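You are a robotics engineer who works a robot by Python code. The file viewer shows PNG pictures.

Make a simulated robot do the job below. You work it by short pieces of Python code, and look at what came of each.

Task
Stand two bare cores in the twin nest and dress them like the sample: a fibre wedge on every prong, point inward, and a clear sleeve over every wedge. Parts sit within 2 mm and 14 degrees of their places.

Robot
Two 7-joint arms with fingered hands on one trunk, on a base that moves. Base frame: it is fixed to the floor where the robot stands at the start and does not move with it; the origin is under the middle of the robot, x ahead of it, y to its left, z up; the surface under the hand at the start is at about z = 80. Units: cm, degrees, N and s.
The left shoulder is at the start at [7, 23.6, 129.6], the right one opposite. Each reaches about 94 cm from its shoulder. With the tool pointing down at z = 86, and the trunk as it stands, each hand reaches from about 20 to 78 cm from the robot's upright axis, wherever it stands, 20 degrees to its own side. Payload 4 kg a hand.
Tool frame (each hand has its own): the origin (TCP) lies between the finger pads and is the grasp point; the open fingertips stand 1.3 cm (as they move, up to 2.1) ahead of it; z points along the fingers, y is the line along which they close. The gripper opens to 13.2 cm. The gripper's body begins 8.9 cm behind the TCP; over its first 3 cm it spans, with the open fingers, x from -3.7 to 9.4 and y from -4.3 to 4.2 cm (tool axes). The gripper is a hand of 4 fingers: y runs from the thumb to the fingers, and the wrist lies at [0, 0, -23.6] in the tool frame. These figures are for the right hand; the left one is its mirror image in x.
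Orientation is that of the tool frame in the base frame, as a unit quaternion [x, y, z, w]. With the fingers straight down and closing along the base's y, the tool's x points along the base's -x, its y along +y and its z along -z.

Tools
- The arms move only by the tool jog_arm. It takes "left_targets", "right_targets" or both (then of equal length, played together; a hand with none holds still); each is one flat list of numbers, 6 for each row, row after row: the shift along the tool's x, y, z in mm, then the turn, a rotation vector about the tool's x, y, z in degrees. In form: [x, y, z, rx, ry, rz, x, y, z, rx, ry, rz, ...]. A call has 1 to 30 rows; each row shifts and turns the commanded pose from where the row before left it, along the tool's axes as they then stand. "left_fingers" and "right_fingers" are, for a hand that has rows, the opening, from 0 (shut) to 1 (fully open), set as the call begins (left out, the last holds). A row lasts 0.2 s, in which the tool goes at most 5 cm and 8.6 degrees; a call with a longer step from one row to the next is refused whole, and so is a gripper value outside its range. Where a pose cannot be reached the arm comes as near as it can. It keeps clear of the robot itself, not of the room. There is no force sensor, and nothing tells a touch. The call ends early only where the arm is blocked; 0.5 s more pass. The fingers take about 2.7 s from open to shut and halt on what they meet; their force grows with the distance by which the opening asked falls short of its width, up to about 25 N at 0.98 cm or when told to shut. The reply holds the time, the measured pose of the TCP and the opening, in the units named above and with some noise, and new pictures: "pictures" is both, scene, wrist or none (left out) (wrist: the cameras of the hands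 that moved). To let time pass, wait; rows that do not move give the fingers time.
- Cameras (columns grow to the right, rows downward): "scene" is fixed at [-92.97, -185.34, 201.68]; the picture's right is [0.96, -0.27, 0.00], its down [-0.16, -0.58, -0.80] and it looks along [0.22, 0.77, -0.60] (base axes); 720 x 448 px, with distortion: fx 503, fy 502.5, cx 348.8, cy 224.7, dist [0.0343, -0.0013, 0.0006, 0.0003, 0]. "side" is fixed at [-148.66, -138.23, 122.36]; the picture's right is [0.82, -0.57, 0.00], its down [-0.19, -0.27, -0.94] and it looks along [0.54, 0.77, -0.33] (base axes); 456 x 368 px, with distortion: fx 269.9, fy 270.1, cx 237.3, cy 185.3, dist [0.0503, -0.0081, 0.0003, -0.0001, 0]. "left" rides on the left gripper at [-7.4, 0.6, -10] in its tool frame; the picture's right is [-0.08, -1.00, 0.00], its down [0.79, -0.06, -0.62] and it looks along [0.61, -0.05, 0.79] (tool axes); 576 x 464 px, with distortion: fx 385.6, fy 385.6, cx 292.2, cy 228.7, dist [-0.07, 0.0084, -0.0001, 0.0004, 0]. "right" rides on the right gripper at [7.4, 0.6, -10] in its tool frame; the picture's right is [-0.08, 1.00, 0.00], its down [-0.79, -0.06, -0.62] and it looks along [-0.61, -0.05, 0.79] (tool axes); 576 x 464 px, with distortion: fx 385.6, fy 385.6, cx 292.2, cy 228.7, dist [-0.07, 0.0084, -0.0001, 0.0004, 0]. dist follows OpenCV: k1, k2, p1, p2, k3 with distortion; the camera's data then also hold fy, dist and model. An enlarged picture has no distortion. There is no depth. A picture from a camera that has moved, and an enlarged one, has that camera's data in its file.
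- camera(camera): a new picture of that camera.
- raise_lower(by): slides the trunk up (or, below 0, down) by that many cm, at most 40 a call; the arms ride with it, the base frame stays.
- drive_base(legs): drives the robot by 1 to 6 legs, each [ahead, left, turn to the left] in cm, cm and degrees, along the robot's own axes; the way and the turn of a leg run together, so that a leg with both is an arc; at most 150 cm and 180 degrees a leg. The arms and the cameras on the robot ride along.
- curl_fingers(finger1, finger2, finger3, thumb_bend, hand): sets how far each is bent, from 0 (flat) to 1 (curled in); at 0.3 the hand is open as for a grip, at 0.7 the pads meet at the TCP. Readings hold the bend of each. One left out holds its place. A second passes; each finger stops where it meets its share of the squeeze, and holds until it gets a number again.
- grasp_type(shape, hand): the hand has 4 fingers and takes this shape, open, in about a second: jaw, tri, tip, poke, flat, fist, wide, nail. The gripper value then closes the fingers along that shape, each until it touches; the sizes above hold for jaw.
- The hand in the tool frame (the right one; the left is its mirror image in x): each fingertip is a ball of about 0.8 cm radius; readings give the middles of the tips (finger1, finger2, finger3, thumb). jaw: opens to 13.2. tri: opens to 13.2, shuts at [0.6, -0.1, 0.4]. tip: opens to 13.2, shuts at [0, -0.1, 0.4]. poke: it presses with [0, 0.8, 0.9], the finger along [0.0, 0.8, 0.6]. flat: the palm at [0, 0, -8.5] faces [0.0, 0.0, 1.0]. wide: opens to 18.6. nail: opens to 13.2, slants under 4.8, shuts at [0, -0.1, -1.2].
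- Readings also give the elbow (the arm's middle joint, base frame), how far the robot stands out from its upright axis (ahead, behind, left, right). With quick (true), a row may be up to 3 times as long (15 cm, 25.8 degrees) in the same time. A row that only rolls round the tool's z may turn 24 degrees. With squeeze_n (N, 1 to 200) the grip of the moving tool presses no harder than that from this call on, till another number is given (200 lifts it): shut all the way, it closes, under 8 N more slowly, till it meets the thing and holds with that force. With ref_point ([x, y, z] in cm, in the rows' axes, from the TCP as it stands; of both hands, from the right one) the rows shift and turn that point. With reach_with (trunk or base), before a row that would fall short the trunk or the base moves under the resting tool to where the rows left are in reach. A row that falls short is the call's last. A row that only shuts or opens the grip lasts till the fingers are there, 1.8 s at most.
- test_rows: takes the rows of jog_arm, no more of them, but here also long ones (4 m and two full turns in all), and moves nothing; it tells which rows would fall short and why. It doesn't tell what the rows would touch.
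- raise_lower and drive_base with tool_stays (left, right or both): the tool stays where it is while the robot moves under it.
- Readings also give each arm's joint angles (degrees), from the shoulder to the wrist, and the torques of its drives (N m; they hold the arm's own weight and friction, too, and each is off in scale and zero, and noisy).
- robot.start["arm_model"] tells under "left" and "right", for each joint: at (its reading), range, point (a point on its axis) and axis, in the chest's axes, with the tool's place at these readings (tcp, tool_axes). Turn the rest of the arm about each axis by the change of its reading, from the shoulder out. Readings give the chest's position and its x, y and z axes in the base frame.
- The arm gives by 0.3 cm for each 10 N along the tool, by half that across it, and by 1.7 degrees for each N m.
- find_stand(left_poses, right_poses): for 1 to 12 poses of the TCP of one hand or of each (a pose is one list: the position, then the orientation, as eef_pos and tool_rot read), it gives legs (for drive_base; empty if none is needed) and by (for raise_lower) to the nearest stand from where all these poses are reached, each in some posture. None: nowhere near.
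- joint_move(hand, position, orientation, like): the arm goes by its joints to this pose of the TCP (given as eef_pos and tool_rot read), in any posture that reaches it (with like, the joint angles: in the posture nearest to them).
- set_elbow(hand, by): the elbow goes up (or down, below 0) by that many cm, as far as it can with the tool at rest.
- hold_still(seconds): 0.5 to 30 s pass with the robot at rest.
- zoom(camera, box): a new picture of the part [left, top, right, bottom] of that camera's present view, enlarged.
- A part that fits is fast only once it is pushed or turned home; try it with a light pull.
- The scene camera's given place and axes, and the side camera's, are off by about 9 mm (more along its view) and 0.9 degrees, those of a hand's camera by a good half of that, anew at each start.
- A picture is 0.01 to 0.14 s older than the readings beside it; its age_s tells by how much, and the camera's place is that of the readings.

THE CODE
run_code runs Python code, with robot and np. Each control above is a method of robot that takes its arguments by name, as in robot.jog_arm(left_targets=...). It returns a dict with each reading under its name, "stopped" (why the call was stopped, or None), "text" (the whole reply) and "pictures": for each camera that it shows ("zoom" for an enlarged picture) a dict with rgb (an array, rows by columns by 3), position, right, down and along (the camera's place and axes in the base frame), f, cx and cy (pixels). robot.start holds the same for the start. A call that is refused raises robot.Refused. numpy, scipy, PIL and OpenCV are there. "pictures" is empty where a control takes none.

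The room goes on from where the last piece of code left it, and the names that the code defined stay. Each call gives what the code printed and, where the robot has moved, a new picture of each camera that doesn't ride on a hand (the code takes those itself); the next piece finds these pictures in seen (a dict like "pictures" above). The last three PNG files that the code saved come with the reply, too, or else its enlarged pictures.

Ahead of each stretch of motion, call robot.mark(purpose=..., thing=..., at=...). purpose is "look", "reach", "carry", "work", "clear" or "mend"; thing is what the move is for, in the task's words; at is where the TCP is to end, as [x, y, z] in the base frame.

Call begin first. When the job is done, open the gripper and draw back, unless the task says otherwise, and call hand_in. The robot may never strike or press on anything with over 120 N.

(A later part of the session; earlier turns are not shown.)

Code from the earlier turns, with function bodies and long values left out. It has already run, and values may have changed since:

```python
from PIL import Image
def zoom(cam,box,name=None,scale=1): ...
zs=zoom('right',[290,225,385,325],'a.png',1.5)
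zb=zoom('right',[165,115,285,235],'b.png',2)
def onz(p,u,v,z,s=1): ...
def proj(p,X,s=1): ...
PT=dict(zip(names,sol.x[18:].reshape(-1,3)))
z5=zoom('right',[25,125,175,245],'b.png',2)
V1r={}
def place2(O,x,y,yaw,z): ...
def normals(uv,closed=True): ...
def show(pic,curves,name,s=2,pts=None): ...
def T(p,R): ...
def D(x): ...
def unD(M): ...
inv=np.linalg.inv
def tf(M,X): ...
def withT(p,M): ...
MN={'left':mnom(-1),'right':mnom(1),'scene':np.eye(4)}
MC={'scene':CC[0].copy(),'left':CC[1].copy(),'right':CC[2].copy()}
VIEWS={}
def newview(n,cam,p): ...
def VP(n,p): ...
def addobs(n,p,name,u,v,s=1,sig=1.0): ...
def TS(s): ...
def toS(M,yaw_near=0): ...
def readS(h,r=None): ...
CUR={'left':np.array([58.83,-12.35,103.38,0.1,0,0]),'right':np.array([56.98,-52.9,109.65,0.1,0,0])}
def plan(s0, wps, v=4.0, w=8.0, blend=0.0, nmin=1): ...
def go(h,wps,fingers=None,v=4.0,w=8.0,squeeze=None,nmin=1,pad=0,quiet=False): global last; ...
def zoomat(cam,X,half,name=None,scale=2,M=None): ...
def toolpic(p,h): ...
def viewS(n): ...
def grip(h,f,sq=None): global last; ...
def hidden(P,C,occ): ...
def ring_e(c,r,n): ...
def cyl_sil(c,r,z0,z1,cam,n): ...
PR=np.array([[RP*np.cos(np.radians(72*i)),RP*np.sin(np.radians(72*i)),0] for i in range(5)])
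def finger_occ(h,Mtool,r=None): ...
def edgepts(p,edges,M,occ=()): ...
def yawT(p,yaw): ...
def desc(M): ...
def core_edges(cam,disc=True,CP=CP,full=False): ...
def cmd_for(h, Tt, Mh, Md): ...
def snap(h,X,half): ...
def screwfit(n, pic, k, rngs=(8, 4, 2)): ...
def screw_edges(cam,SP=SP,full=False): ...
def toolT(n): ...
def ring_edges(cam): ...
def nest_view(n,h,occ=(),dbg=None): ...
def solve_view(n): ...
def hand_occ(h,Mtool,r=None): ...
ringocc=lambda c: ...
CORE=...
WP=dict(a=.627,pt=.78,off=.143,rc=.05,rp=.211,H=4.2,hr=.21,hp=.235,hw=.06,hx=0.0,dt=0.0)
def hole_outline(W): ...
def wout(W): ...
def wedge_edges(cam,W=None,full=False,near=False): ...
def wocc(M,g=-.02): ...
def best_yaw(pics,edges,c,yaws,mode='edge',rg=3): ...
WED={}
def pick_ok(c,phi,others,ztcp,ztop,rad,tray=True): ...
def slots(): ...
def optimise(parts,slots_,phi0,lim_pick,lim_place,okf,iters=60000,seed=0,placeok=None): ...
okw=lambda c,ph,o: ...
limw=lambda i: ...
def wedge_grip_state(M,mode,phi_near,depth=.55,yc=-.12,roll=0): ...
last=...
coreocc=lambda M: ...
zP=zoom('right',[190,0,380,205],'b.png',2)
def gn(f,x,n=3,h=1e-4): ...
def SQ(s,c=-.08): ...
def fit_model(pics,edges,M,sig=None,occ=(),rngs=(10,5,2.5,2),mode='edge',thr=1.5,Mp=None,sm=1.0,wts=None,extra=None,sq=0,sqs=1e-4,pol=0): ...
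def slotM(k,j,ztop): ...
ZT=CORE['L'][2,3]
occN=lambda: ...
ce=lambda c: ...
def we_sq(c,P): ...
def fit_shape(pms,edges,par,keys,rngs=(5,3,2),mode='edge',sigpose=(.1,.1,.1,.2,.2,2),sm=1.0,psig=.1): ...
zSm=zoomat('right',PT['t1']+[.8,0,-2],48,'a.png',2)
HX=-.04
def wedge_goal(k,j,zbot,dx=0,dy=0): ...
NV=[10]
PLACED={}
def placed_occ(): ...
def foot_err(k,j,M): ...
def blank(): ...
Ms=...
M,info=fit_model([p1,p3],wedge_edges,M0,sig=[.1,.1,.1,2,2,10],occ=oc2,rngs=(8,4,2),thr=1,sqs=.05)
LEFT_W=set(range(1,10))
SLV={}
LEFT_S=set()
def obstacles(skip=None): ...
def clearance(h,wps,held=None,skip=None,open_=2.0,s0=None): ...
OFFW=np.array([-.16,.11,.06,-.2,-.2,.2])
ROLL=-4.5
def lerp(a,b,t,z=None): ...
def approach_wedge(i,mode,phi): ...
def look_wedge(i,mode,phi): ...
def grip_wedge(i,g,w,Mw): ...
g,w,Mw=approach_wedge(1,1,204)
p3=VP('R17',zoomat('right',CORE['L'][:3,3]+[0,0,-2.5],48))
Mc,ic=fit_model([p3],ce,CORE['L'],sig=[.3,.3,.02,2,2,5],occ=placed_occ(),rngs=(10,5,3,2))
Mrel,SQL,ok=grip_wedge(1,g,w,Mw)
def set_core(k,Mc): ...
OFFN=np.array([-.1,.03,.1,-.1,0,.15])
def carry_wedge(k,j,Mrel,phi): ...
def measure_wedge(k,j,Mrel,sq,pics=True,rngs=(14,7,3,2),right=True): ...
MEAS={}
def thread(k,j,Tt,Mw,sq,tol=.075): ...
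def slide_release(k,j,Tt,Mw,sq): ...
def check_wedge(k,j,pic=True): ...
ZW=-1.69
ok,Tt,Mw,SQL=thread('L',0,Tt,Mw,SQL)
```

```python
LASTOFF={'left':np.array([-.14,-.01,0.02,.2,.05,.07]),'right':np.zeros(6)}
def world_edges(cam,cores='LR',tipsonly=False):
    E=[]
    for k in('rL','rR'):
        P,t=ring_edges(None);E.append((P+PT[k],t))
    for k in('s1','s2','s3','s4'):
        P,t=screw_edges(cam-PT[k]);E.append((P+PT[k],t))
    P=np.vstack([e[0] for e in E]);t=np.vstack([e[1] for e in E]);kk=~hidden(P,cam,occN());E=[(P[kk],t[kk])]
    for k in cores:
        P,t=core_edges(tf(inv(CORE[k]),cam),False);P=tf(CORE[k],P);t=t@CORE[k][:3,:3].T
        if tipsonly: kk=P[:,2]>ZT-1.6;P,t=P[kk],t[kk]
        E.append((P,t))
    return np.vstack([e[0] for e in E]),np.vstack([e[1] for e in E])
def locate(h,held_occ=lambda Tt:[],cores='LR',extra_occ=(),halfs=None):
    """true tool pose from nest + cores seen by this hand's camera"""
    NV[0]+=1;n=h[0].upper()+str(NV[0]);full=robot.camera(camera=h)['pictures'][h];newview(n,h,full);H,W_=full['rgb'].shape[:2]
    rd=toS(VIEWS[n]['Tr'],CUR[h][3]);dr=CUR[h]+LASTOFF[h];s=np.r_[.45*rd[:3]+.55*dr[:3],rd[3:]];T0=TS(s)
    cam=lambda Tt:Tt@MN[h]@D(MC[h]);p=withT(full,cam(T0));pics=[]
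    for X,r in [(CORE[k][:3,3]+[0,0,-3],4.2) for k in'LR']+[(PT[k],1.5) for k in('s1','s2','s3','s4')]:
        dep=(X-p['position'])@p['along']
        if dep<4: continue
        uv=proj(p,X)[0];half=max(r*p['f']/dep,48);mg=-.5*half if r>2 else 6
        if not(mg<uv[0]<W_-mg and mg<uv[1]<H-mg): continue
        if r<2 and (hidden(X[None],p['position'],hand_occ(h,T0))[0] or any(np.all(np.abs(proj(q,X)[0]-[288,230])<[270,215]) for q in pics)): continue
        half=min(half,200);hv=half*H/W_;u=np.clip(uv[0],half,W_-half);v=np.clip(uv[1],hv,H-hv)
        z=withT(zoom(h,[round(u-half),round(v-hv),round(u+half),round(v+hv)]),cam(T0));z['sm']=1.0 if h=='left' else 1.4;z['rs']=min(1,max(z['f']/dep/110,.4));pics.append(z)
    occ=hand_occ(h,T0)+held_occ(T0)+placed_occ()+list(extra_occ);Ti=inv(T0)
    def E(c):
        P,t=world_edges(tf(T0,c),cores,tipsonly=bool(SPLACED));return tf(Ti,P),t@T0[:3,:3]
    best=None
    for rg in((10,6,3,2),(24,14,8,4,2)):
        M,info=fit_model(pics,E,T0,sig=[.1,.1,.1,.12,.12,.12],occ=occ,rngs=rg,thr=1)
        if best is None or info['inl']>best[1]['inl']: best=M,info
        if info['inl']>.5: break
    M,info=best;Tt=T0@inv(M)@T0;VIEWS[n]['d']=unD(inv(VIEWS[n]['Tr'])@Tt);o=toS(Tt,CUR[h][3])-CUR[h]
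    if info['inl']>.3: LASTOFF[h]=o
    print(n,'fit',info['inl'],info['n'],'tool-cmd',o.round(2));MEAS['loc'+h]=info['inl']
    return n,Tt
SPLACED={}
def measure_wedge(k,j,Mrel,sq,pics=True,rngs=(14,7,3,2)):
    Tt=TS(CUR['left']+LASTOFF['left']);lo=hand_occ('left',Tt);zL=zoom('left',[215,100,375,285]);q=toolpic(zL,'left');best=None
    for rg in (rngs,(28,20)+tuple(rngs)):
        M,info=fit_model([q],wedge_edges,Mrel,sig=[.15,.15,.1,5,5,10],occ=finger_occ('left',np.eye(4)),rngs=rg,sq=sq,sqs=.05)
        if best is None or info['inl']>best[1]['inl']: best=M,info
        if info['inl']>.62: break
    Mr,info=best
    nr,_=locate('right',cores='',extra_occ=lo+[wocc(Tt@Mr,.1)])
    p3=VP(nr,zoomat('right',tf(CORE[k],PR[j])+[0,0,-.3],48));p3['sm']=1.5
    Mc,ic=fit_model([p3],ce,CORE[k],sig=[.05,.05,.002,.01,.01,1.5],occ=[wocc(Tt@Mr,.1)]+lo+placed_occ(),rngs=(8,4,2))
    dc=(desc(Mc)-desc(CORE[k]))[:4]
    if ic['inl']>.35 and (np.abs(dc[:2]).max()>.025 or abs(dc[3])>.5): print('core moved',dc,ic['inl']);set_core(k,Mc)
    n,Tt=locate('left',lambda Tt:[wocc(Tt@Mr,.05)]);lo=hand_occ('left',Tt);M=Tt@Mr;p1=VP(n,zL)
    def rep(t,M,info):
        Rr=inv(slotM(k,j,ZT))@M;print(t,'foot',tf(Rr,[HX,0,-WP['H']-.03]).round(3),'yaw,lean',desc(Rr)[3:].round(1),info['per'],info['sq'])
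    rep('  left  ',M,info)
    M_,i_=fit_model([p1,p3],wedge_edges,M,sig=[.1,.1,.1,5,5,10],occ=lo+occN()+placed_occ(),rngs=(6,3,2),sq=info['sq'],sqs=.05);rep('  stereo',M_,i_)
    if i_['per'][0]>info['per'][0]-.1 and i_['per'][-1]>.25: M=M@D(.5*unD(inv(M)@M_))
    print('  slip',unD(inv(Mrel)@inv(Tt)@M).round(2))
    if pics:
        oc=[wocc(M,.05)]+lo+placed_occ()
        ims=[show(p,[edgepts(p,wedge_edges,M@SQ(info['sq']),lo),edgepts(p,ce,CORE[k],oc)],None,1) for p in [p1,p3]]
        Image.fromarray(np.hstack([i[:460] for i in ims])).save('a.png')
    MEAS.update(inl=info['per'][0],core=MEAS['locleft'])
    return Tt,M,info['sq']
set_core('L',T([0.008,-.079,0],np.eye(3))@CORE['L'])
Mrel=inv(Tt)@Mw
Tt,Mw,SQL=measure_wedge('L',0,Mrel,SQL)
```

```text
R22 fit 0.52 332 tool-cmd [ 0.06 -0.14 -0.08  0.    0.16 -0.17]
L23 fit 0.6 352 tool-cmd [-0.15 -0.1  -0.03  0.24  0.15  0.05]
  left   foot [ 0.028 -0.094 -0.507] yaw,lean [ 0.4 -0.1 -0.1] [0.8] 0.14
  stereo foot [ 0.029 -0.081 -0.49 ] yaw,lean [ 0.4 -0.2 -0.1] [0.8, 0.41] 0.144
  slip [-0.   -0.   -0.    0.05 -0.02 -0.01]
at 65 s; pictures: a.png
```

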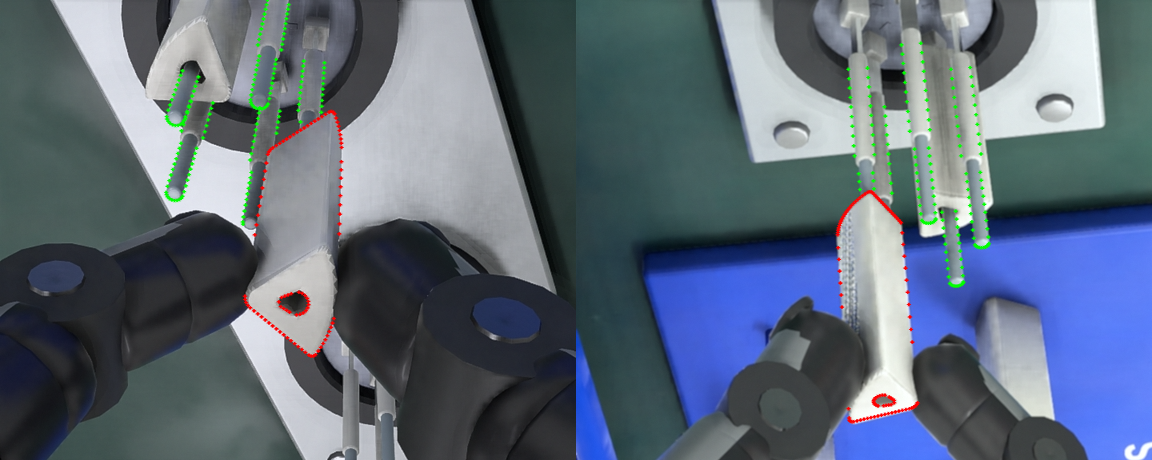

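```python
def check_wedge(k,j,pic=True):
    M0=slotM(k,j,ZT+ZW)@T([-HX,0,0],np.eye(3));PLACED[(k,j)]=M0
    n,Tt=locate('left',cores='');lo=hand_occ('left',Tt)
    p1=VP(n,zoomat('left',CORE[k][:3,3]+[0,0,-2],100));others=[wocc(M) for kk,M in PLACED.items() if kk!=(k,j)]
    Mc,ic=fit_model([p1],ce,CORE[k],sig=[.1,.1,.02,.5,.5,3],occ=lo+others+[wocc(M0,.05)],rngs=(14,8,4,2))
    print('  core',(desc(Mc)-desc(CORE[k])).round(2),ic['inl'])
    M0=Mc@yawT(PR[j]+[0,0,ZW],72*j)@T([-HX,0,0],np.eye(3));oc=lo+others+[('cap',tf(Mc,c),tf(Mc,c+[0,0,-1.6]),.16) for c in PR]+[o for i,o in enumerate(coreocc(Mc)) if i!=j]
    best=None
    for dy in(0,-7,7):
        M,info=fit_model([p1],wedge_edges,M0@yawT([0,0,0],dy),Mp=M0,sig=[.04,.04,.1,1,1,10],occ=oc,rngs=(8,4,2),thr=1)
        if best is None or info['inl']>best[1]['inl']: best=M,info
    M,info=best;d=desc(inv(Mc@yawT(PR[j],72*j))@M@T([HX,0,0],np.eye(3)));print('SEATED',(k,j),d.round(2),info['inl']);PLACED[(k,j)]=CORE[k]@inv(Mc)@M
    if pic: show(p1,[edgepts(p1,wedge_edges,M,oc)],'c.png',1.2)
    return d,info['inl']
slide_release('L',0,Tt,Mw,SQL)
```

```text
foot at -1.9299838415833657
slip [-0.   -0.04 -0.05  0.08 -0.06 -0.16] 0.79
left width 1.83 tips [0.04, 1.89, 0.66] [-0.01, -2.05, 0.48] None t 68.1
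L24 fit 0.69 179 tool-cmd [-0.13 -0.03 -0.    0.25  0.07  0.07]
  core [-0.   -0.02 -0.03 -0.05  0.3   0.37] 0.75
SEATED ('L', 0) [-0.03 -0.01 -1.78  9.9   0.06 -0.49] 0.84
at 68 s; pictures: scene, side, c.png
```

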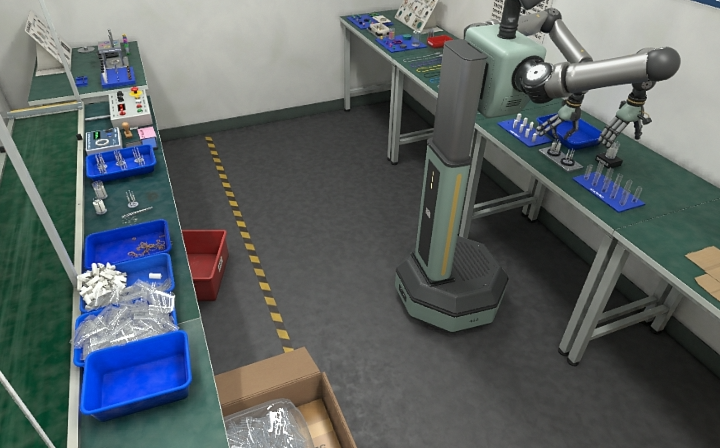

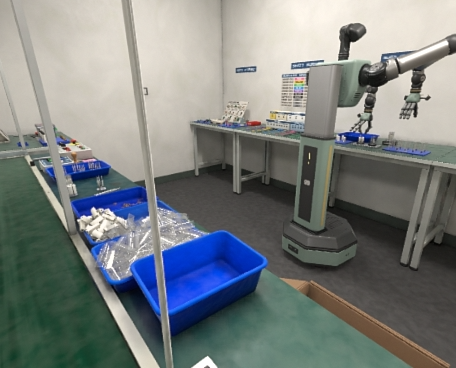

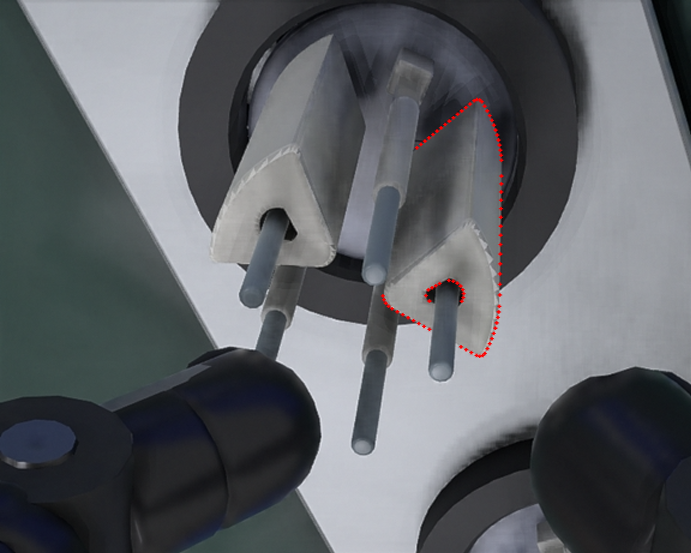

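```python
def slide_release(k,j,Tt,Mw,sq,op=.112,clr=1.25):
    e,hb=foot_err(k,j,Mw);Mrel=inv(Tt)@Mw
    F=tf(Tt,last['left_fingertips'])[[1,3]];c=CORE[k][:2,3];inner=F[np.argmin(np.linalg.norm(F[:,:2]-c,axis=1))]
    dz=min(inner[2]-(ZT+clr),2.4+hb)
    w0=CUR['left'].copy();w0[:3]-=e*.7;w0[2]-=.5;w=w0.copy();w[2]=CUR['left'][2]-dz
    go('left',[w0,w],v=.45,quiet=True)
    Tt,Mw,sq=measure_wedge(k,j,Mrel,sq,pics=False,rngs=(8,4,2));sl=unD(inv(Mrel)@inv(Tt)@Mw)
    assert MEAS['inl']>.45 and abs(sl[2])<.3
    robot.mark(purpose='clear',thing='fibre wedge',at=[float(x) for x in CUR['left'][:3]+[0,0,1.2]])
    grip('left',op)
    return check_wedge(k,j)
def approach_wedge(i,mode,phi):
    g=wedge_grip_state(WED[i],mode,phi,DEP,-.06,ROLL);hv=g-OFFW;hv[2]+=2.1
    a=CUR['left'].copy();a[2]+=1.2;b=lerp(a,hv,.12,a[2]+.8);c=lerp(a,hv,.9,90.3);c[3:]=hv[3:]
    wps=[a,b,c,hv];cl=clearance('left',wps[1:],s0=a);print('clear',cl);assert cl[0]>.25
    robot.mark(purpose='reach',thing='fibre wedge',at=[float(x) for x in g[:3]])
    go('left',wps,v=[1.0,3,4,2],pad=1,fingers=.165)
    return look_wedge(i,mode,phi)
def look_wedge(i,mode,phi):
    NV[0]+=1;n='L%d'%NV[0];z=zoomat('left',tf(WED[i],[0,0,-1.5]),75);newview(n,'left',z);p=VP(n,z);Tt=toolT(n);best=None
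    for rg in((20,10,5,2),(36,24,12,5,2)):
        Mw,info=fit_model([p],wedge_edges,WED[i],sig=[.3,.3,.15,.05,.05,5],rngs=rg,occ=finger_occ('left',Tt))
        if best is None or info['inl']>best[1]['inl']: best=Mw,info
        if info['inl']>.6: break
    Mw,info=best;print('wedge',i,(desc(Mw)-desc(WED[i]))[:4],info['inl'])
    assert info['inl']>.45
    g=wedge_grip_state(Mw,mode,phi,DEP,-.06,ROLL);w=toS(TS(CUR['left'])@inv(Tt)@TS(g),CUR['left'][3]);w[4:]=CUR['left'][4:]
    return g,w,Mw
DEP=.33;OFFN=np.array([-.14,-.03,.02,.1,.05,.1])
def wedge_job(i,mode,k,j,p0,p1,**kw):
    global Tt,Mw,SQL,Mrel
    g,w,Mw=approach_wedge(i,mode,p0)
    Mrel,SQL,ok=grip_wedge(i,g,w,Mw);assert ok>.5
    carry_wedge(k,j,Mrel,p1)
    Tt,Mw,SQL=measure_wedge(k,j,Mrel,SQL);assert MEAS['inl']>.5 and MEAS['core']>.3
    ok,Tt,Mw,SQL=thread(k,j,Tt,Mw,SQL,tol=.09)
    if ok: return slide_release(k,j,Tt,Mw,SQL,**kw)
wedge_job(3,1,'L',4,101,87)
```

```text
clear (np.float64(0.87), 'w3', 1, [51.1, 4.8, 87.1, 11.0])
left cmd [51.07  4.82 87.13 10.98 -4.3  -0.2 ] read-cmd [ 0.01  0.1  -0.04  0.04 -0.27 -0.13] w 1.84 j [97.7, 44.2, -123.9, 121.9, -67.1, -10.5, -94.6] t 71.5
wedge 3 [ 0.067 -0.05  -0.002  0.135] 0.68
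clear (np.float64(0.18), 'w4', 3, [51.0, 4.8, 85.0, 10.9])
left cmd [50.97  4.78 85.   10.91 -4.3  -0.2 ] read-cmd [ 0.16  0.07 -0.03  0.11 -0.28 -0.01] w 1.84 j [94.8, 43.2, -124.6, 119.8, -65.3, -12.6, -95.7] t 72.6
left width 1.11 tips [0.02, 1.27, 0.55] [0.01, -1.56, 0.31] None t 73.7
in hand [ 0.07  0.01  0.06 -0.34  2.59 -0.89] [-0.01 -0.19  0.02] 0.79 0.073
clear (np.float64(1.15), 'coreL', 10, [53.7, -13.9, 93.7, -0.5])
left cmd [ 54.48 -18.89  93.06  -2.5   -1.93  -0.45] read-cmd [-0.17  0.16  0.11 -0.02  0.2   0.26] w 0.98 j [99.7, 9.5, -110.5, 106.8, -71.0, 3.5, -86.5] t 77.4
R26 fit 0.58 366 tool-cmd [ 0.06 -0.16 -0.1   0.01  0.18 -0.2 ]
core moved [-0.012 -0.026  0.     0.235] 0.52
L27 fit 0.63 532 tool-cmd [-0.17  0.06  0.11 -0.01  0.09  0.26]
  left   foot [-0.072 -0.009  1.003] yaw,lean [-0.5 -0.2  0.1] [0.74] 0.123
  stereo foot [-0.07  -0.014  0.984] yaw,lean [-0.3 -0.2 -0. ] [0.74, 0.5] 0.121
  slip [ 0.03  0.02  0.    0.15 -0.14 -0.05]
R28 fit 0.56 354 tool-cmd [ 0.05 -0.16 -0.07  0.01  0.18 -0.16]
L29 fit 0.62 515 tool-cmd [-0.16  0.06  0.03 -0.02  0.07  0.28]
  left   foot [0.001 0.005 0.166] yaw,lean [-0.8 -0.1  0. ] [0.84] 0.122
  stereo foot [-0.001  0.005  0.168] yaw,lean [-0.9 -0.   0.1] [0.84, 0.36] 0.122
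  slip [ 0.   -0.   -0.   -0.03  0.1  -0.45]
R30 fit 0.56 348 tool-cmd [ 0.05 -0.15 -0.08  0.01  0.18 -0.17]
L31 fit 0.6 505 tool-cmd [-0.12  0.03  0.05  0.02  0.08  0.23]
  left   foot [ 0.026  0.041 -0.448] yaw,lean [-0.8 -0.1 -0. ] [0.82] 0.12
  stereo foot [ 0.022  0.05  -0.424] yaw,lean [-1.  -0.   0.1] [0.77, 0.5] 0.121
  slip [ 0.    0.    0.   -0.04  0.02 -0.12]
THREADED [ 0.044 -0.026  0.   ] -0.4359820439245441
R32 fit 0.55 345 tool-cmd [ 0.06 -0.13 -0.11  0.01  0.17 -0.2 ]
L33 fit 0.65 450 tool-cmd [-0.09  0.09  0.09 -0.03  0.02  0.19]
  left   foot [-0.021  0.024 -2.289] yaw,lean [-0.7 -0.6  0.3] [0.82] 0.123
  stereo foot [-0.024  0.038 -2.256] yaw,lean [-0.8 -0.6  0.5] [0.82, 0.45] 0.125
  slip [-0.    0.01  0.01 -0.36 -0.63  0.2 ]
left width 1.29 tips [-0.04, 1.53, 0.62] [-0.04, -1.69, 0.36] None t 82.6
L34 fit 0.61 225 tool-cmd [-0.08  0.12  0.07  0.02  0.13  0.25]
  core [-0.    0.03 -0.01 -0.42  0.2  -0.02] 0.54
SEATED ('L', 4) [ 0.01  0.01 -1.71  9.06  0.13 -1.68] 0.27
at 83 s; pictures: scene, side, b.png, a.png, c.png
```

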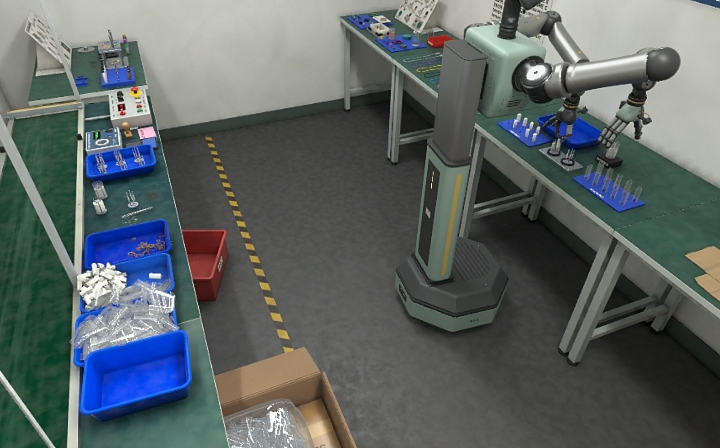

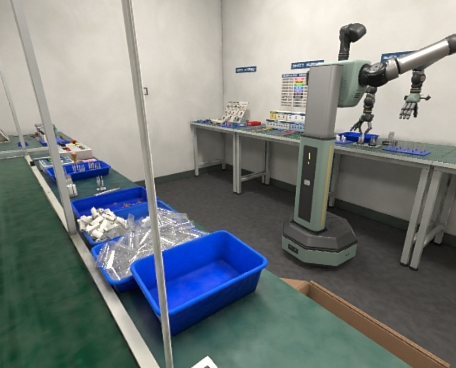

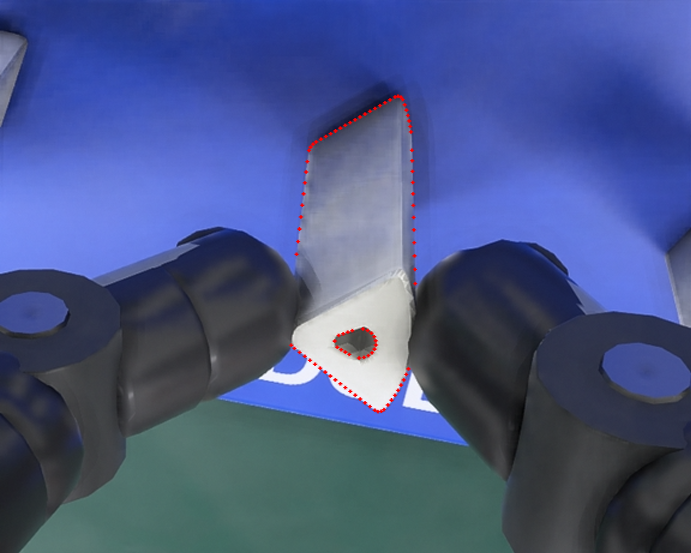

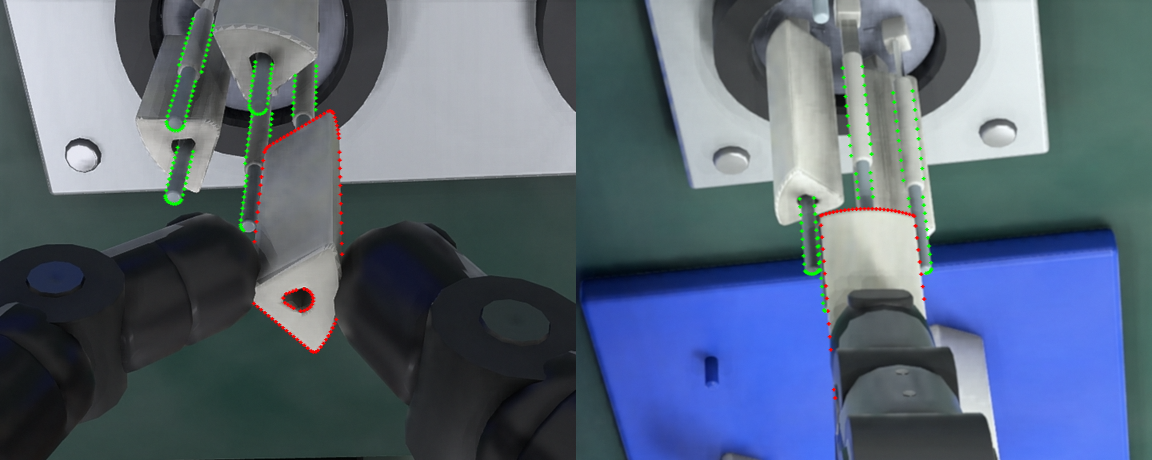

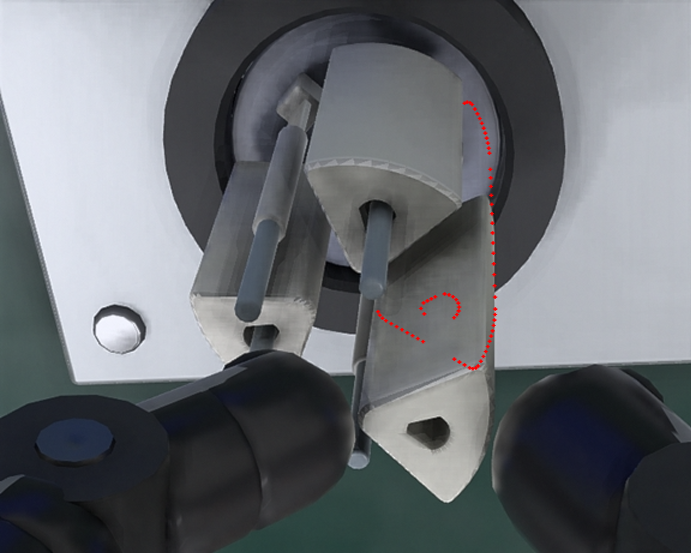

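```python
zq=zoomat('left',CORE['L'][:3,3]+[0,0,-1.5],100,'a.png',1.5);zr=zoomat('right',CORE['L'][:3,3]+[0,0,-2],48,'b.png',1.5);print(zq['age_s'])
```

```text
0.117
at 83 s; pictures: a.png, b.png
```

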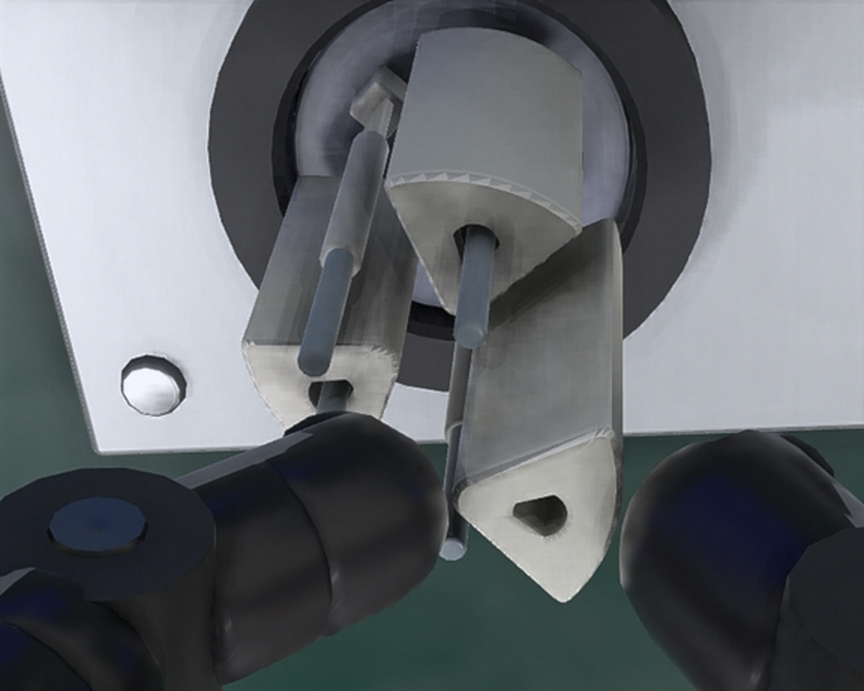

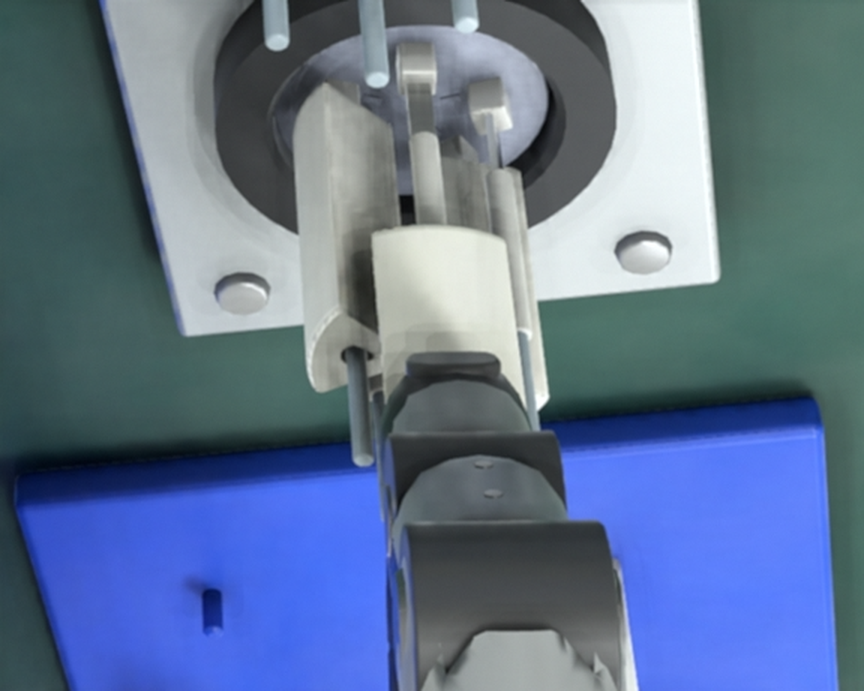

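```python
def fit_free_wedge(k,j,n,z,zs=np.arange(-1.7,2,.25)):
    p1=VP(n,z);Tt=toolT(n);oc=hand_occ('left',Tt)+[wocc(M) for kk,M in PLACED.items() if kk!=(k,j)]+[o for i,o in enumerate(coreocc(CORE[k])) if i!=j];best=None
    for z0 in zs:
        M0=slotM(k,j,ZT+z0)@T([-HX,0,0],np.eye(3))
        M,info=fit_model([p1],wedge_edges,M0,sig=[.06,.06,.2,2,2,10],occ=oc,rngs=(10,5,2),thr=1)
        if best is None or info['inl']>best[1]['inl']: best=M,info
    M,info=best;print(desc(inv(slotM(k,j,ZT))@M@T([HX,0,0],np.eye(3))),info);return M
M=fit_free_wedge('L',4,'L34',zq,np.arange(0.4,1.7,.25))
last=robot.hold_still(seconds=.5)
zq=zoomat('left',CORE['L'][:3,3]+[0,0,-1.5],100,'a.png',1.5)
```

```text
[-0.1   -0.087  0.786 -5.833 -0.97  -0.736] {'med': 0.11, 'inl': 0.79, 'n': 71, 'per': [0.79], 'sq': 0.0}
at 83 s; pictures: scene, side, a.png
```

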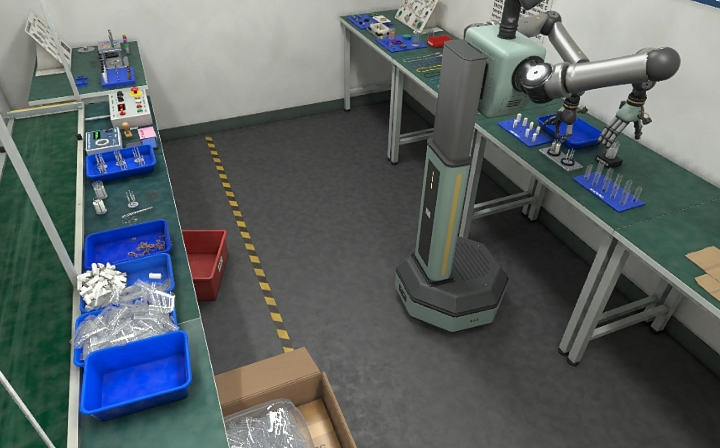

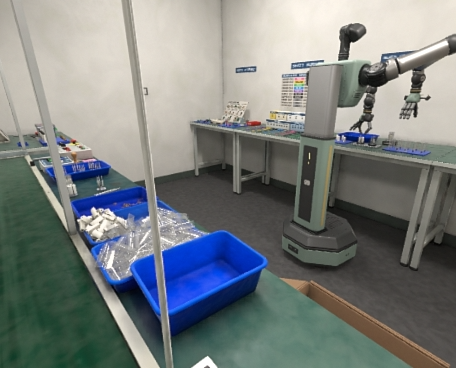

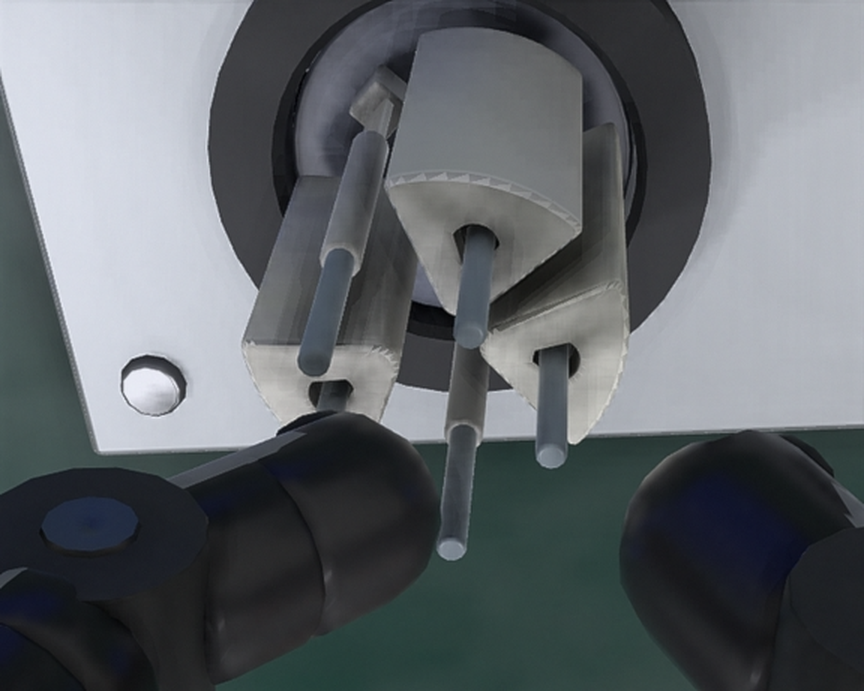

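```python
PLACED.pop(('L',4));check_wedge('L',4)
def all_wedges(k,n,z,pr=None):
    p1=VP(n,z);Tt=toolT(n);lo=hand_occ('left',Tt) if VIEWS[n]['cam']=='left' else []
    for (kk,j),M0 in list(PLACED.items()):
        if kk!=k: continue
        oc=lo+[wocc(M) for q,M in PLACED.items() if q!=(k,j)]+[('cap',tf(CORE[k],c),tf(CORE[k],c+[0,0,-1.6]),.16) for c in PR]+[o for i,o in enumerate(coreocc(CORE[k])) if i!=j]
        M,info=fit_model([p1],wedge_edges,M0,sig=[.04,.04,.05,.7,.7,6],occ=oc,rngs=(8,4,2),thr=1)
        print((k,j),desc(inv(slotM(k,j,ZT))@M@T([HX,0,0],np.eye(3))).round(2),info['inl'],info['n'])
all_wedges('L','L%d'%NV[0],zq)
```

```text
L35 fit 0.61 226 tool-cmd [-0.08  0.12  0.07  0.02  0.11  0.26]
  core [-0.    0.02 -0.01 -0.36  0.15 -0.08] 0.75
SEATED ('L', 4) [ 0.02 -0.01 -1.71 -7.81  0.08 -0.24] 0.72
('L', 2) [-0.   -0.08 -1.66  3.26 -0.03  0.09] 0.81 45
('L', 0) [-0.05  0.06 -1.71  9.71  0.08 -0.  ] 0.85 88
('L', 4) [-0.01 -0.03 -1.72 -7.67 -0.38 -0.4 ] 0.53 46
at 83 s; pictures: c.png
```

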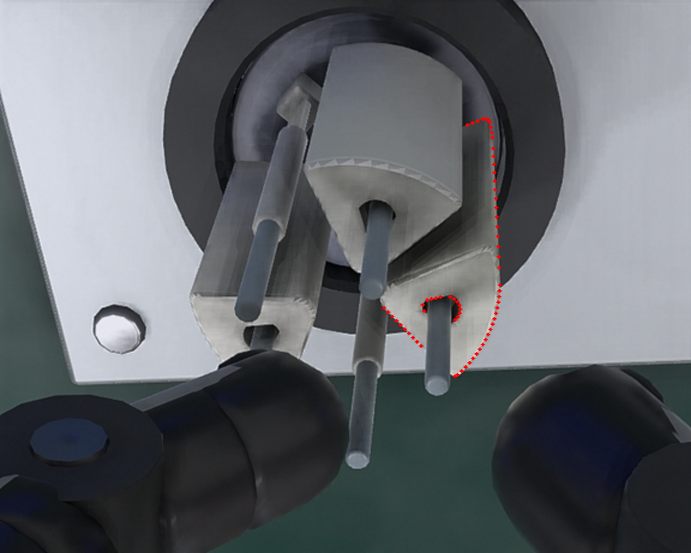

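```python
def sector(Ra,off,rc,rp,na=12,ns=14):
    R0_=1.15;s,c=np.sin(np.radians(36)),np.cos(np.radians(36))
    Rc=Ra-rc;thc=np.radians(36)-np.arcsin((off+rc)/Rc);cc=np.array([Rc*np.cos(thc)-R0_,Rc*np.sin(thc)]);pc=np.array([(off+rp)/s-R0_,0])
    P=[];k=lambda m:np.linspace(0,1,m,endpoint=False)[:,None]
    t=k(na)*thc;P.append(np.hstack([Ra*np.cos(t)-R0_,Ra*np.sin(t)]))
    t=thc+k(2)*(np.radians(126)-thc);P.append(cc+rc*np.hstack([np.cos(t),np.sin(t)]))
    nn=np.array([-s,c]);A=cc+rc*nn;B=pc+rp*nn;P.append(A+k(ns)*(B-A))
    t=np.radians(126)+k(3)*np.radians(54);P.append(pc+rp*np.hstack([np.cos(t),np.sin(t)]))
    P=np.vstack(P);return np.vstack([P,[[pc[0]-rp,0]],(P*[1,-1])[:0:-1]])
SV=dict(Ra=1.95,off=.03,rc=.06,rp=.15,H=6.8)
def sout(V=None): V=V or SV;return sector(V['Ra'],V['off'],V['rc'],V['rp'])
def sleeve_edges(cam,V=None,full=False,top=True,bot=True):
    V=V or SV;O=sout(V);t=np.roll(O,-1,0)-np.roll(O,1,0);t/=np.linalg.norm(t,axis=1)[:,None];z=lambda A,v:np.c_[A,np.full(len(A),v)]
    P=np.vstack([z(O,0),z(O,-V['H'])]);Tn=np.vstack([z(t,0)]*2);k=np.r_[np.full(len(O),top),np.full(len(O),bot)]
    return (P,Tn,k) if full else (P[k],Tn[k])
zP1=zoom('right',[295,5,345,75]);zP2=zoom('right',[195,20,275,150]);zP3=zoom('right',[285,70,345,195]);zP4=zoom('right',[215,130,280,205])
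nr,_=locate('right',cores='',extra_occ=hand_occ('left',toolT('L35')))
zP1=zoom('right',[275,5,345,75]);NR0=nr
e1=(PT['p5']-PT['p1'])/4;e2=np.array([-e1[1],e1[0],0])/np.linalg.norm(e1)*6
print(e1,e2,onz(VP('R2',zP),452,709,PT['p1'][2],2)-PT['p1'])
srcS={1:[('R0',zb),('R1',V1r['b']),(nr,zP3)],2:[('R0',zb),('R1',V1r['b']),(nr,zP3)],3:[('R0',z5),('R1',V1r['d']),(nr,zP1)],4:[('R0',z5),('R1',V1r['d'])],5:[('R0',z5),('R1',V1r['d'])],6:[('R0',zb),('R1',V1r['b']),(nr,zP4)],7:[('R0',zb),('R1',V1r['b']),(nr,zP2)],8:[('R0',zb),('R1',V1r['d']),(nr,zP2)],9:[('R1',V1r['d'])],10:[('R1',V1r['d'])]}
for i in range(1,11):
    c=PT['p1']+e1*((i-1)%5)+e2*((i-1)//5);c[2]=87.7;ps_=[VP(n,p) for n,p in srcS[i]]
    for p in ps_: p['sm']=.9
    y=best_yaw(ps_,sleeve_edges,c,np.arange(-180,180,5.),'ridge',5)
    SLV[i],info=fit_model(ps_,sleeve_edges,yawT(c,y),sig=[.2,.2,.1,.05,.05,10],rngs=(8,5,3,2),mode='ridge',thr=.7);print(i,desc(SLV[i]),(SLV[i][:3,3]-c).round(2),info['per'])
p=VP('R1',V1r['d']);show(p,[edgepts(p,sleeve_edges,SLV[i]) for i in SLV],'a.png',1.5)
p=VP('R2',zP);show(p,[edgepts(p,sleeve_edges,SLV[i]) for i in SLV],'b.png',1.5);
```

```text
R36 fit 0.53 330 tool-cmd [ 0.07 -0.15 -0.09  0.02  0.15 -0.19]
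[ 0.475 -4.95  -0.   ] [5.973 0.573 0.   ] [5.93  0.487 0.   ]
1 [ 55.367 -39.831  87.64  -28.681   0.022  -0.228] [ 0.01  0.04 -0.06] [0.35, 0.43, 0.06]
2 [  55.84   -44.806   87.618 -179.325   -0.09    -0.235] [ 0.01  0.02 -0.08] [0.4, 0.37, 0.27]
3 [  56.332  -49.774   87.591 -107.692   -0.001   -0.006] [ 0.03 -0.   -0.11] [0.56, 0.19, 0.33]
4 [ 56.825 -54.707  87.611  86.466  -0.119  -0.002] [ 0.05  0.02 -0.09] [0.54, 0.36]
5 [ 57.318 -59.675  87.596  59.158  -0.289   0.104] [ 0.07 -0.   -0.1 ] [0.34, 0.48]
6 [ 61.295 -39.247  87.672  39.667  -0.252  -0.264] [-0.03  0.05 -0.03] [0.18, 0.39, 0.35]
7 [  61.787  -44.209   87.629 -123.384   -0.069   -0.16 ] [-0.01  0.04 -0.07] [0.43, 0.37, 0.27]
8 [ 62.272 -49.167  87.633 -86.681  -0.207   0.061] [-0.    0.03 -0.07] [0.45, 0.32, 0.37]
9 [ 62.972 -54.139  87.202 -21.041  -0.186   0.013] [ 0.22  0.01 -0.5 ] [0.48]
10 [ 63.464 -59.151  87.198 117.027  -0.097   0.143] [ 0.24 -0.05 -0.5 ] [0.6]
at 83 s; pictures: a.png, b.png
```

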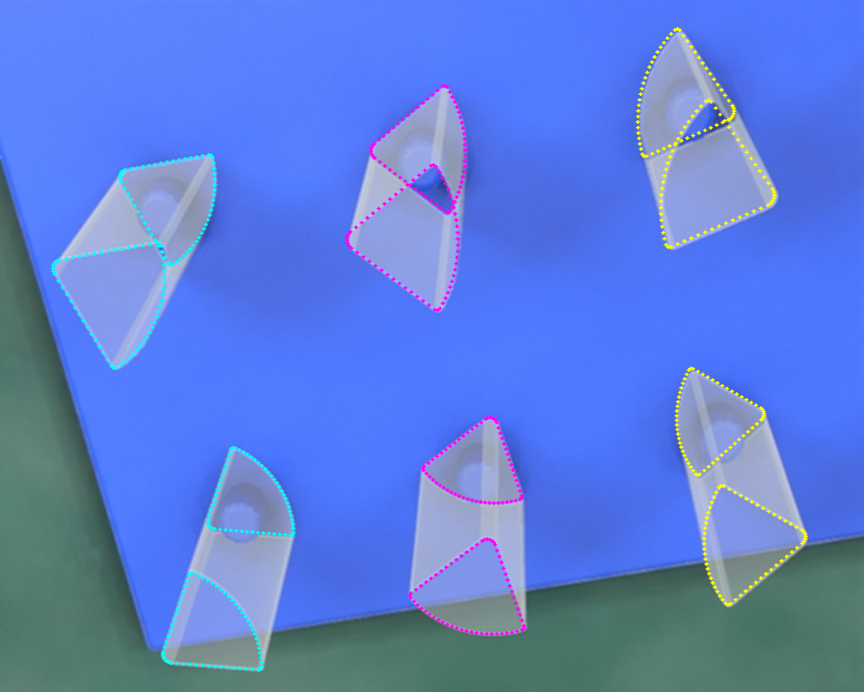

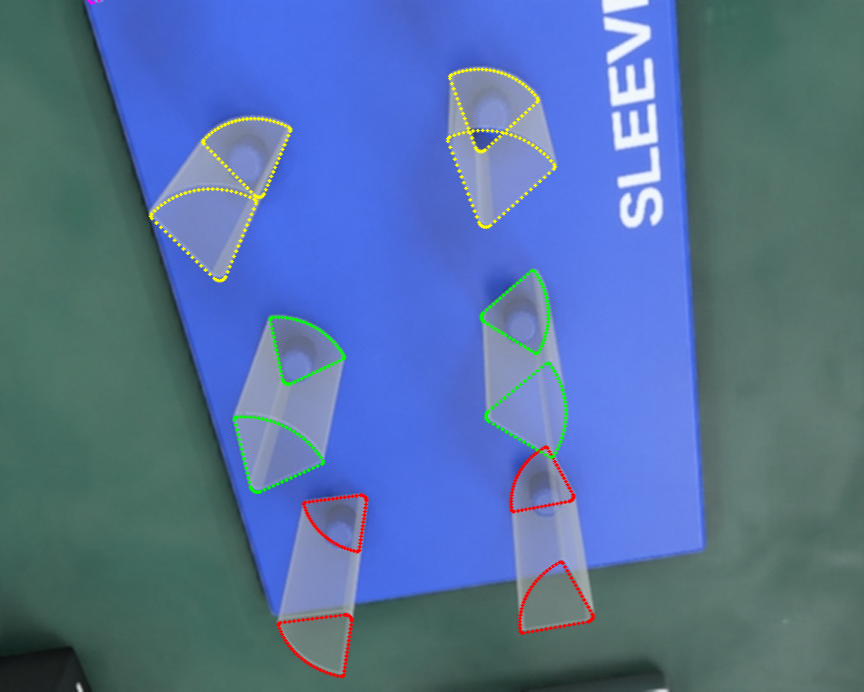

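```python
def PS(i):
    o=[VP(n,p) for n,p in srcS[i]]
    for p in o: p['sm']=.9
    return o
r=fit_shape([(PS(i),SLV[i],[]) for i in(2,3,4,7,8)],lambda c,P:sleeve_edges(c,P,True),SV,['Ra','off','rc','rp','H'],rngs=(4,3,2),mode='ridge',sigpose=(.1,.1,.1,.01,.01,3));print(r)
SV.update(r)
for i in SLV:
    c=SLV[i][:3,3].copy();
    if i>8: c=PT['p1']+e1*((i-1)%5)+e2+[0,.03,0];c[2]=87.62
    SLV[i],info=fit_model(PS(i),sleeve_edges,yawT(c,desc(SLV[i])[3]),sig=[.2,.2,.1 if i<9 else .005,.01,.01,10],rngs=(5,3,2),mode='ridge',thr=.7);print(i,desc(SLV[i]),info['per'])
# sample sleeves, relative to its prongs
p1=VP('R0',zs);p2=VP('R3',zSm)
for j in range(5):
    M0=Ms@yawT(PR[j]+[0,0,.35],72*j)
    M,info=fit_model([p1,p2],lambda c:sleeve_edges(c,bot=False),M0,sig=[.1,.1,.2,.02,.02,2],rngs=(8,5,3,2),mode='ridge',thr=.7);print(j,desc(inv(Ms@yawT(PR[j],72*j))@M),info['per'])
p=VP(NR0,zP1);show(p,[edgepts(p,sleeve_edges,SLV[3])[::3]],'a.png',2)
def inside_margin(Pts,O):
    n=normals(O);n*=np.sign((n*(O-O.mean(0))).sum(1))[:,None];return ((n*O).sum(1)[None]-Pts@n.T).min()
Ow=wout(WP)-[HX,0]
from scipy.optimize import minimize
for y in(0,3,6,8,10,12,14):
    Pw=place2(Ow,0,0,y,0)[:,:2];so=minimize(lambda d:-inside_margin(Pw-d,sout()),[0,0],method='Nelder-Mead')
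    print(y,round(inside_margin(Pw,sout()),3),'best shift',so.x.round(3),round(-so.fun,3))
```

```text
med 0.43664462853370156 [[-0.06, 0.03, -0.03, 0.0, 0.0, 0.07], [-0.05, -0.0, -0.0, -0.01, 0.0, -0.33], [-0.05, 0.01, 0.01, -0.01, 0.0, -0.06], [-0.04, 0.0, -0.01, 0.0, -0.0, 0.96], [-0.05, -0.01, -0.01, -0.0, -0.0, -0.39]]
{'Ra': 2.0105, 'off': 0.0579, 'rc': 0.119, 'rp': 0.2063, 'H': 6.5281}
1 [ 55.313 -39.831  87.596 -29.745   0.001  -0.001] [0.9, 0.21, 0.45]
2 [  55.897  -44.832   87.593 -179.456    0.001   -0.004] [0.72, 0.19, 0.53]
3 [  56.331  -49.736   87.582 -107.946    0.002   -0.009] [0.59, 0.11, 0.49]
4 [ 56.813 -54.757  87.628  86.34   -0.002   0.004] [0.75, 0.48]
5 [ 57.266 -59.714  87.614  58.464   0.002   0.006] [0.81, 0.48]
6 [ 61.251 -39.298  87.635  39.493   0.001  -0.004] [0.81, 0.6, 0.18]
7 [  61.824  -44.177   87.606 -123.058    0.001    0.001] [0.86, 0.2, 0.26]
8 [ 62.275 -49.145  87.584 -86.814  -0.      0.002] [0.73, 0.25, 0.31]
9 [ 62.731 -54.101  87.619 -21.021  -0.008   0.002] [0.77]
10 [ 63.302 -59.103  87.619 117.099  -0.004   0.007] [0.82]
0 [-0.065  0.004  0.358  0.308 -0.004 -0.001] [0.98, 0.13]
1 [-0.051 -0.03   0.32   0.533  0.     0.004] [0.74, 0.27]
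2 [-0.061  0.044  0.356  0.417 -0.    -0.002] [0.55, 0.53]
3 [-0.004  0.037  0.388  1.977 -0.002 -0.001] [0.47, 0.31]
4 [-0.046 -0.027  0.352 -0.828 -0.001  0.001] [0.48, 0.32]
0 0.082 best shift [-0.078  0.   ] 0.128
3 0.042 best shift [-0.083  0.012] 0.1
6 0.003 best shift [-0.081  0.023] 0.069
8 -0.022 best shift [-0.08  0.03] 0.049
10 -0.046 best shift [-0.08   0.037] 0.03
12 -0.07 best shift [-0.079  0.043] 0.011
14 -0.092 best shift [-0.078  0.05 ] -0.006
at 83 s; pictures: a.png
```

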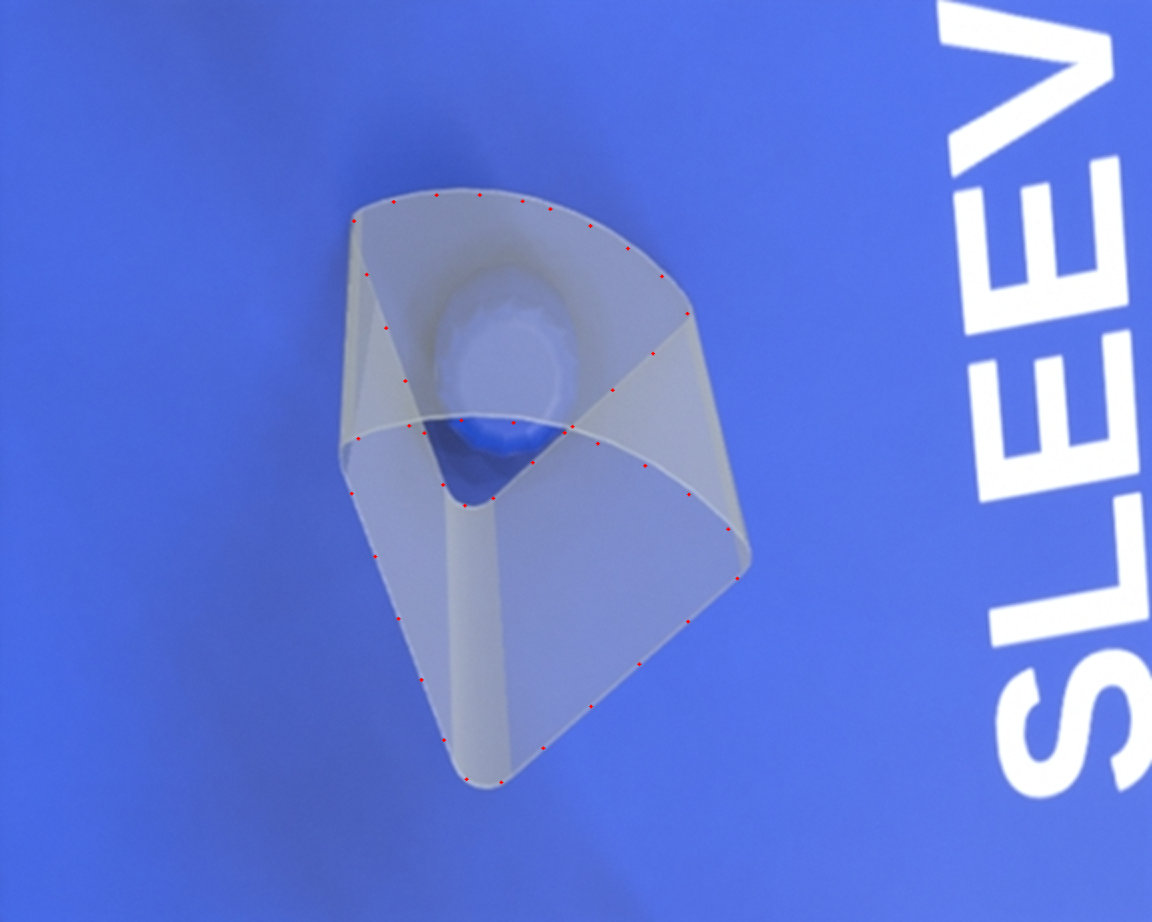

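```python
SQN=1.2
def grip_wedge(i,g,w,Mw):
    w0=w.copy();w0[2]+=1.2
    cl=clearance('left',[w0,w],skip=('w',i));print('clear',cl);assert cl[0]>.1
    go('left',[w0,w],v=.9,quiet=True);grip('left',0,SQN)
    if last['left_grip_width']>1.45: grip('left',0,SQN)
    q=toolpic(zoom('left',[215,115,375,285]),'left');Mrel=inv(TS(g))@Mw;fo=finger_occ('left',np.eye(4))
    M2,info=fit_model([q],wedge_edges,Mrel,sig=[.3,.3,.2,3,3,10],occ=fo,rngs=(24,14,7,3,2),sq=.06,sqs=.05);print('in hand',unD(inv(Mrel)@M2).round(2),M2[:3,3].round(2),info['inl'],info['sq'])
    show(q,[edgepts(q,wedge_edges,M2@SQ(info['sq']),fo)],'b.png',1)
    LEFT_W.discard(i);return M2,info['sq'],info['inl']
def slide(k,j,Tt,Mw,sq,clr=1.25):
    e,hb=foot_err(k,j,Mw);Mrel=inv(Tt)@Mw
    F=tf(Tt,last['left_fingertips'])[[1,3]];c=CORE[k][:2,3];inner=F[np.argmin(np.linalg.norm(F[:,:2]-c,axis=1))]
    dz=min(inner[2]-(ZT+clr),2.4+hb)
    w0=CUR['left'].copy();w0[:3]-=e*.7;w0[2]-=.5;w=w0.copy();w[2]=CUR['left'][2]-dz
    go('left',[w0,w],v=.45,quiet=True)
    Tt,Mw,sq=measure_wedge(k,j,Mrel,sq,rngs=(8,4,2));sl=unD(inv(Mrel)@inv(Tt)@Mw)
    assert MEAS['inl']>.45 and abs(sl[2])<.3
    return Tt,Mw,sq
def release(k,j,op=.165):
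    robot.mark(purpose='clear',thing='fibre wedge',at=[float(x) for x in CUR['left'][:3]+[0,0,1.2]])
    grip('left',op)
    return check_wedge(k,j)
def wedge_job(i,mode,k,j,p0,p1):
    global Tt,Mw,SQL,Mrel
    g,w,Mw=approach_wedge(i,mode,p0)
    Mrel,SQL,ok=grip_wedge(i,g,w,Mw);assert ok>.5 and SQL>.015
    carry_wedge(k,j,Mrel,p1)
    Tt,Mw,SQL=measure_wedge(k,j,Mrel,SQL);assert MEAS['inl']>.5 and MEAS['core']>.3
    ok,Tt,Mw,SQL=thread(k,j,Tt,Mw,SQL,tol=.09)
    if ok: Tt,Mw,SQL=slide(k,j,Tt,Mw,SQL)
    return ok
wedge_job(5,0,'L',3,115,195)
```

```text
clear (np.float64(0.92), 'w5', 0, [52.1, -5.3, 87.1, 25.0])
left cmd [52.07 -5.27 87.13 25.02 -4.3  -0.2 ] read-cmd [-0.07  0.28 -0.04  0.07 -0.02  0.06] w 2.08 j [93.5, 28.3, -118.0, 116.0, -68.9, -7.1, -69.4] t 85.3
wedge 5 [ 0.05   0.023 -0.107  0.206] 0.83
clear (np.float64(0.73), 'w4', 2, [52.2, -5.4, 85.2, 25.0])
left width 1.07 tips [-0.01, 1.24, 0.47] [0.02, -1.65, 0.26] None t 87.7
in hand [-0.08 -0.22  0.28  1.93 -3.89  0.78] [-0.22  0.   -0.19] 0.29 0.073
Traceback (most recent call last):
  File "code64", line 34, in <module>
    wedge_job(5,0,'L',3,115,195)
    ~~~~~~~~~^^^^^^^^^^^^^^^^^^^
  File "code64", line 28, in wedge_job
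    Mrel,SQL,ok=grip_wedge(i,g,w,Mw);assert ok>.5 and SQL>.015
                                            ^^^^^^^^^^^^^^^^^^
AssertionError
at 88 s; pictures: scene, side, b.png
```

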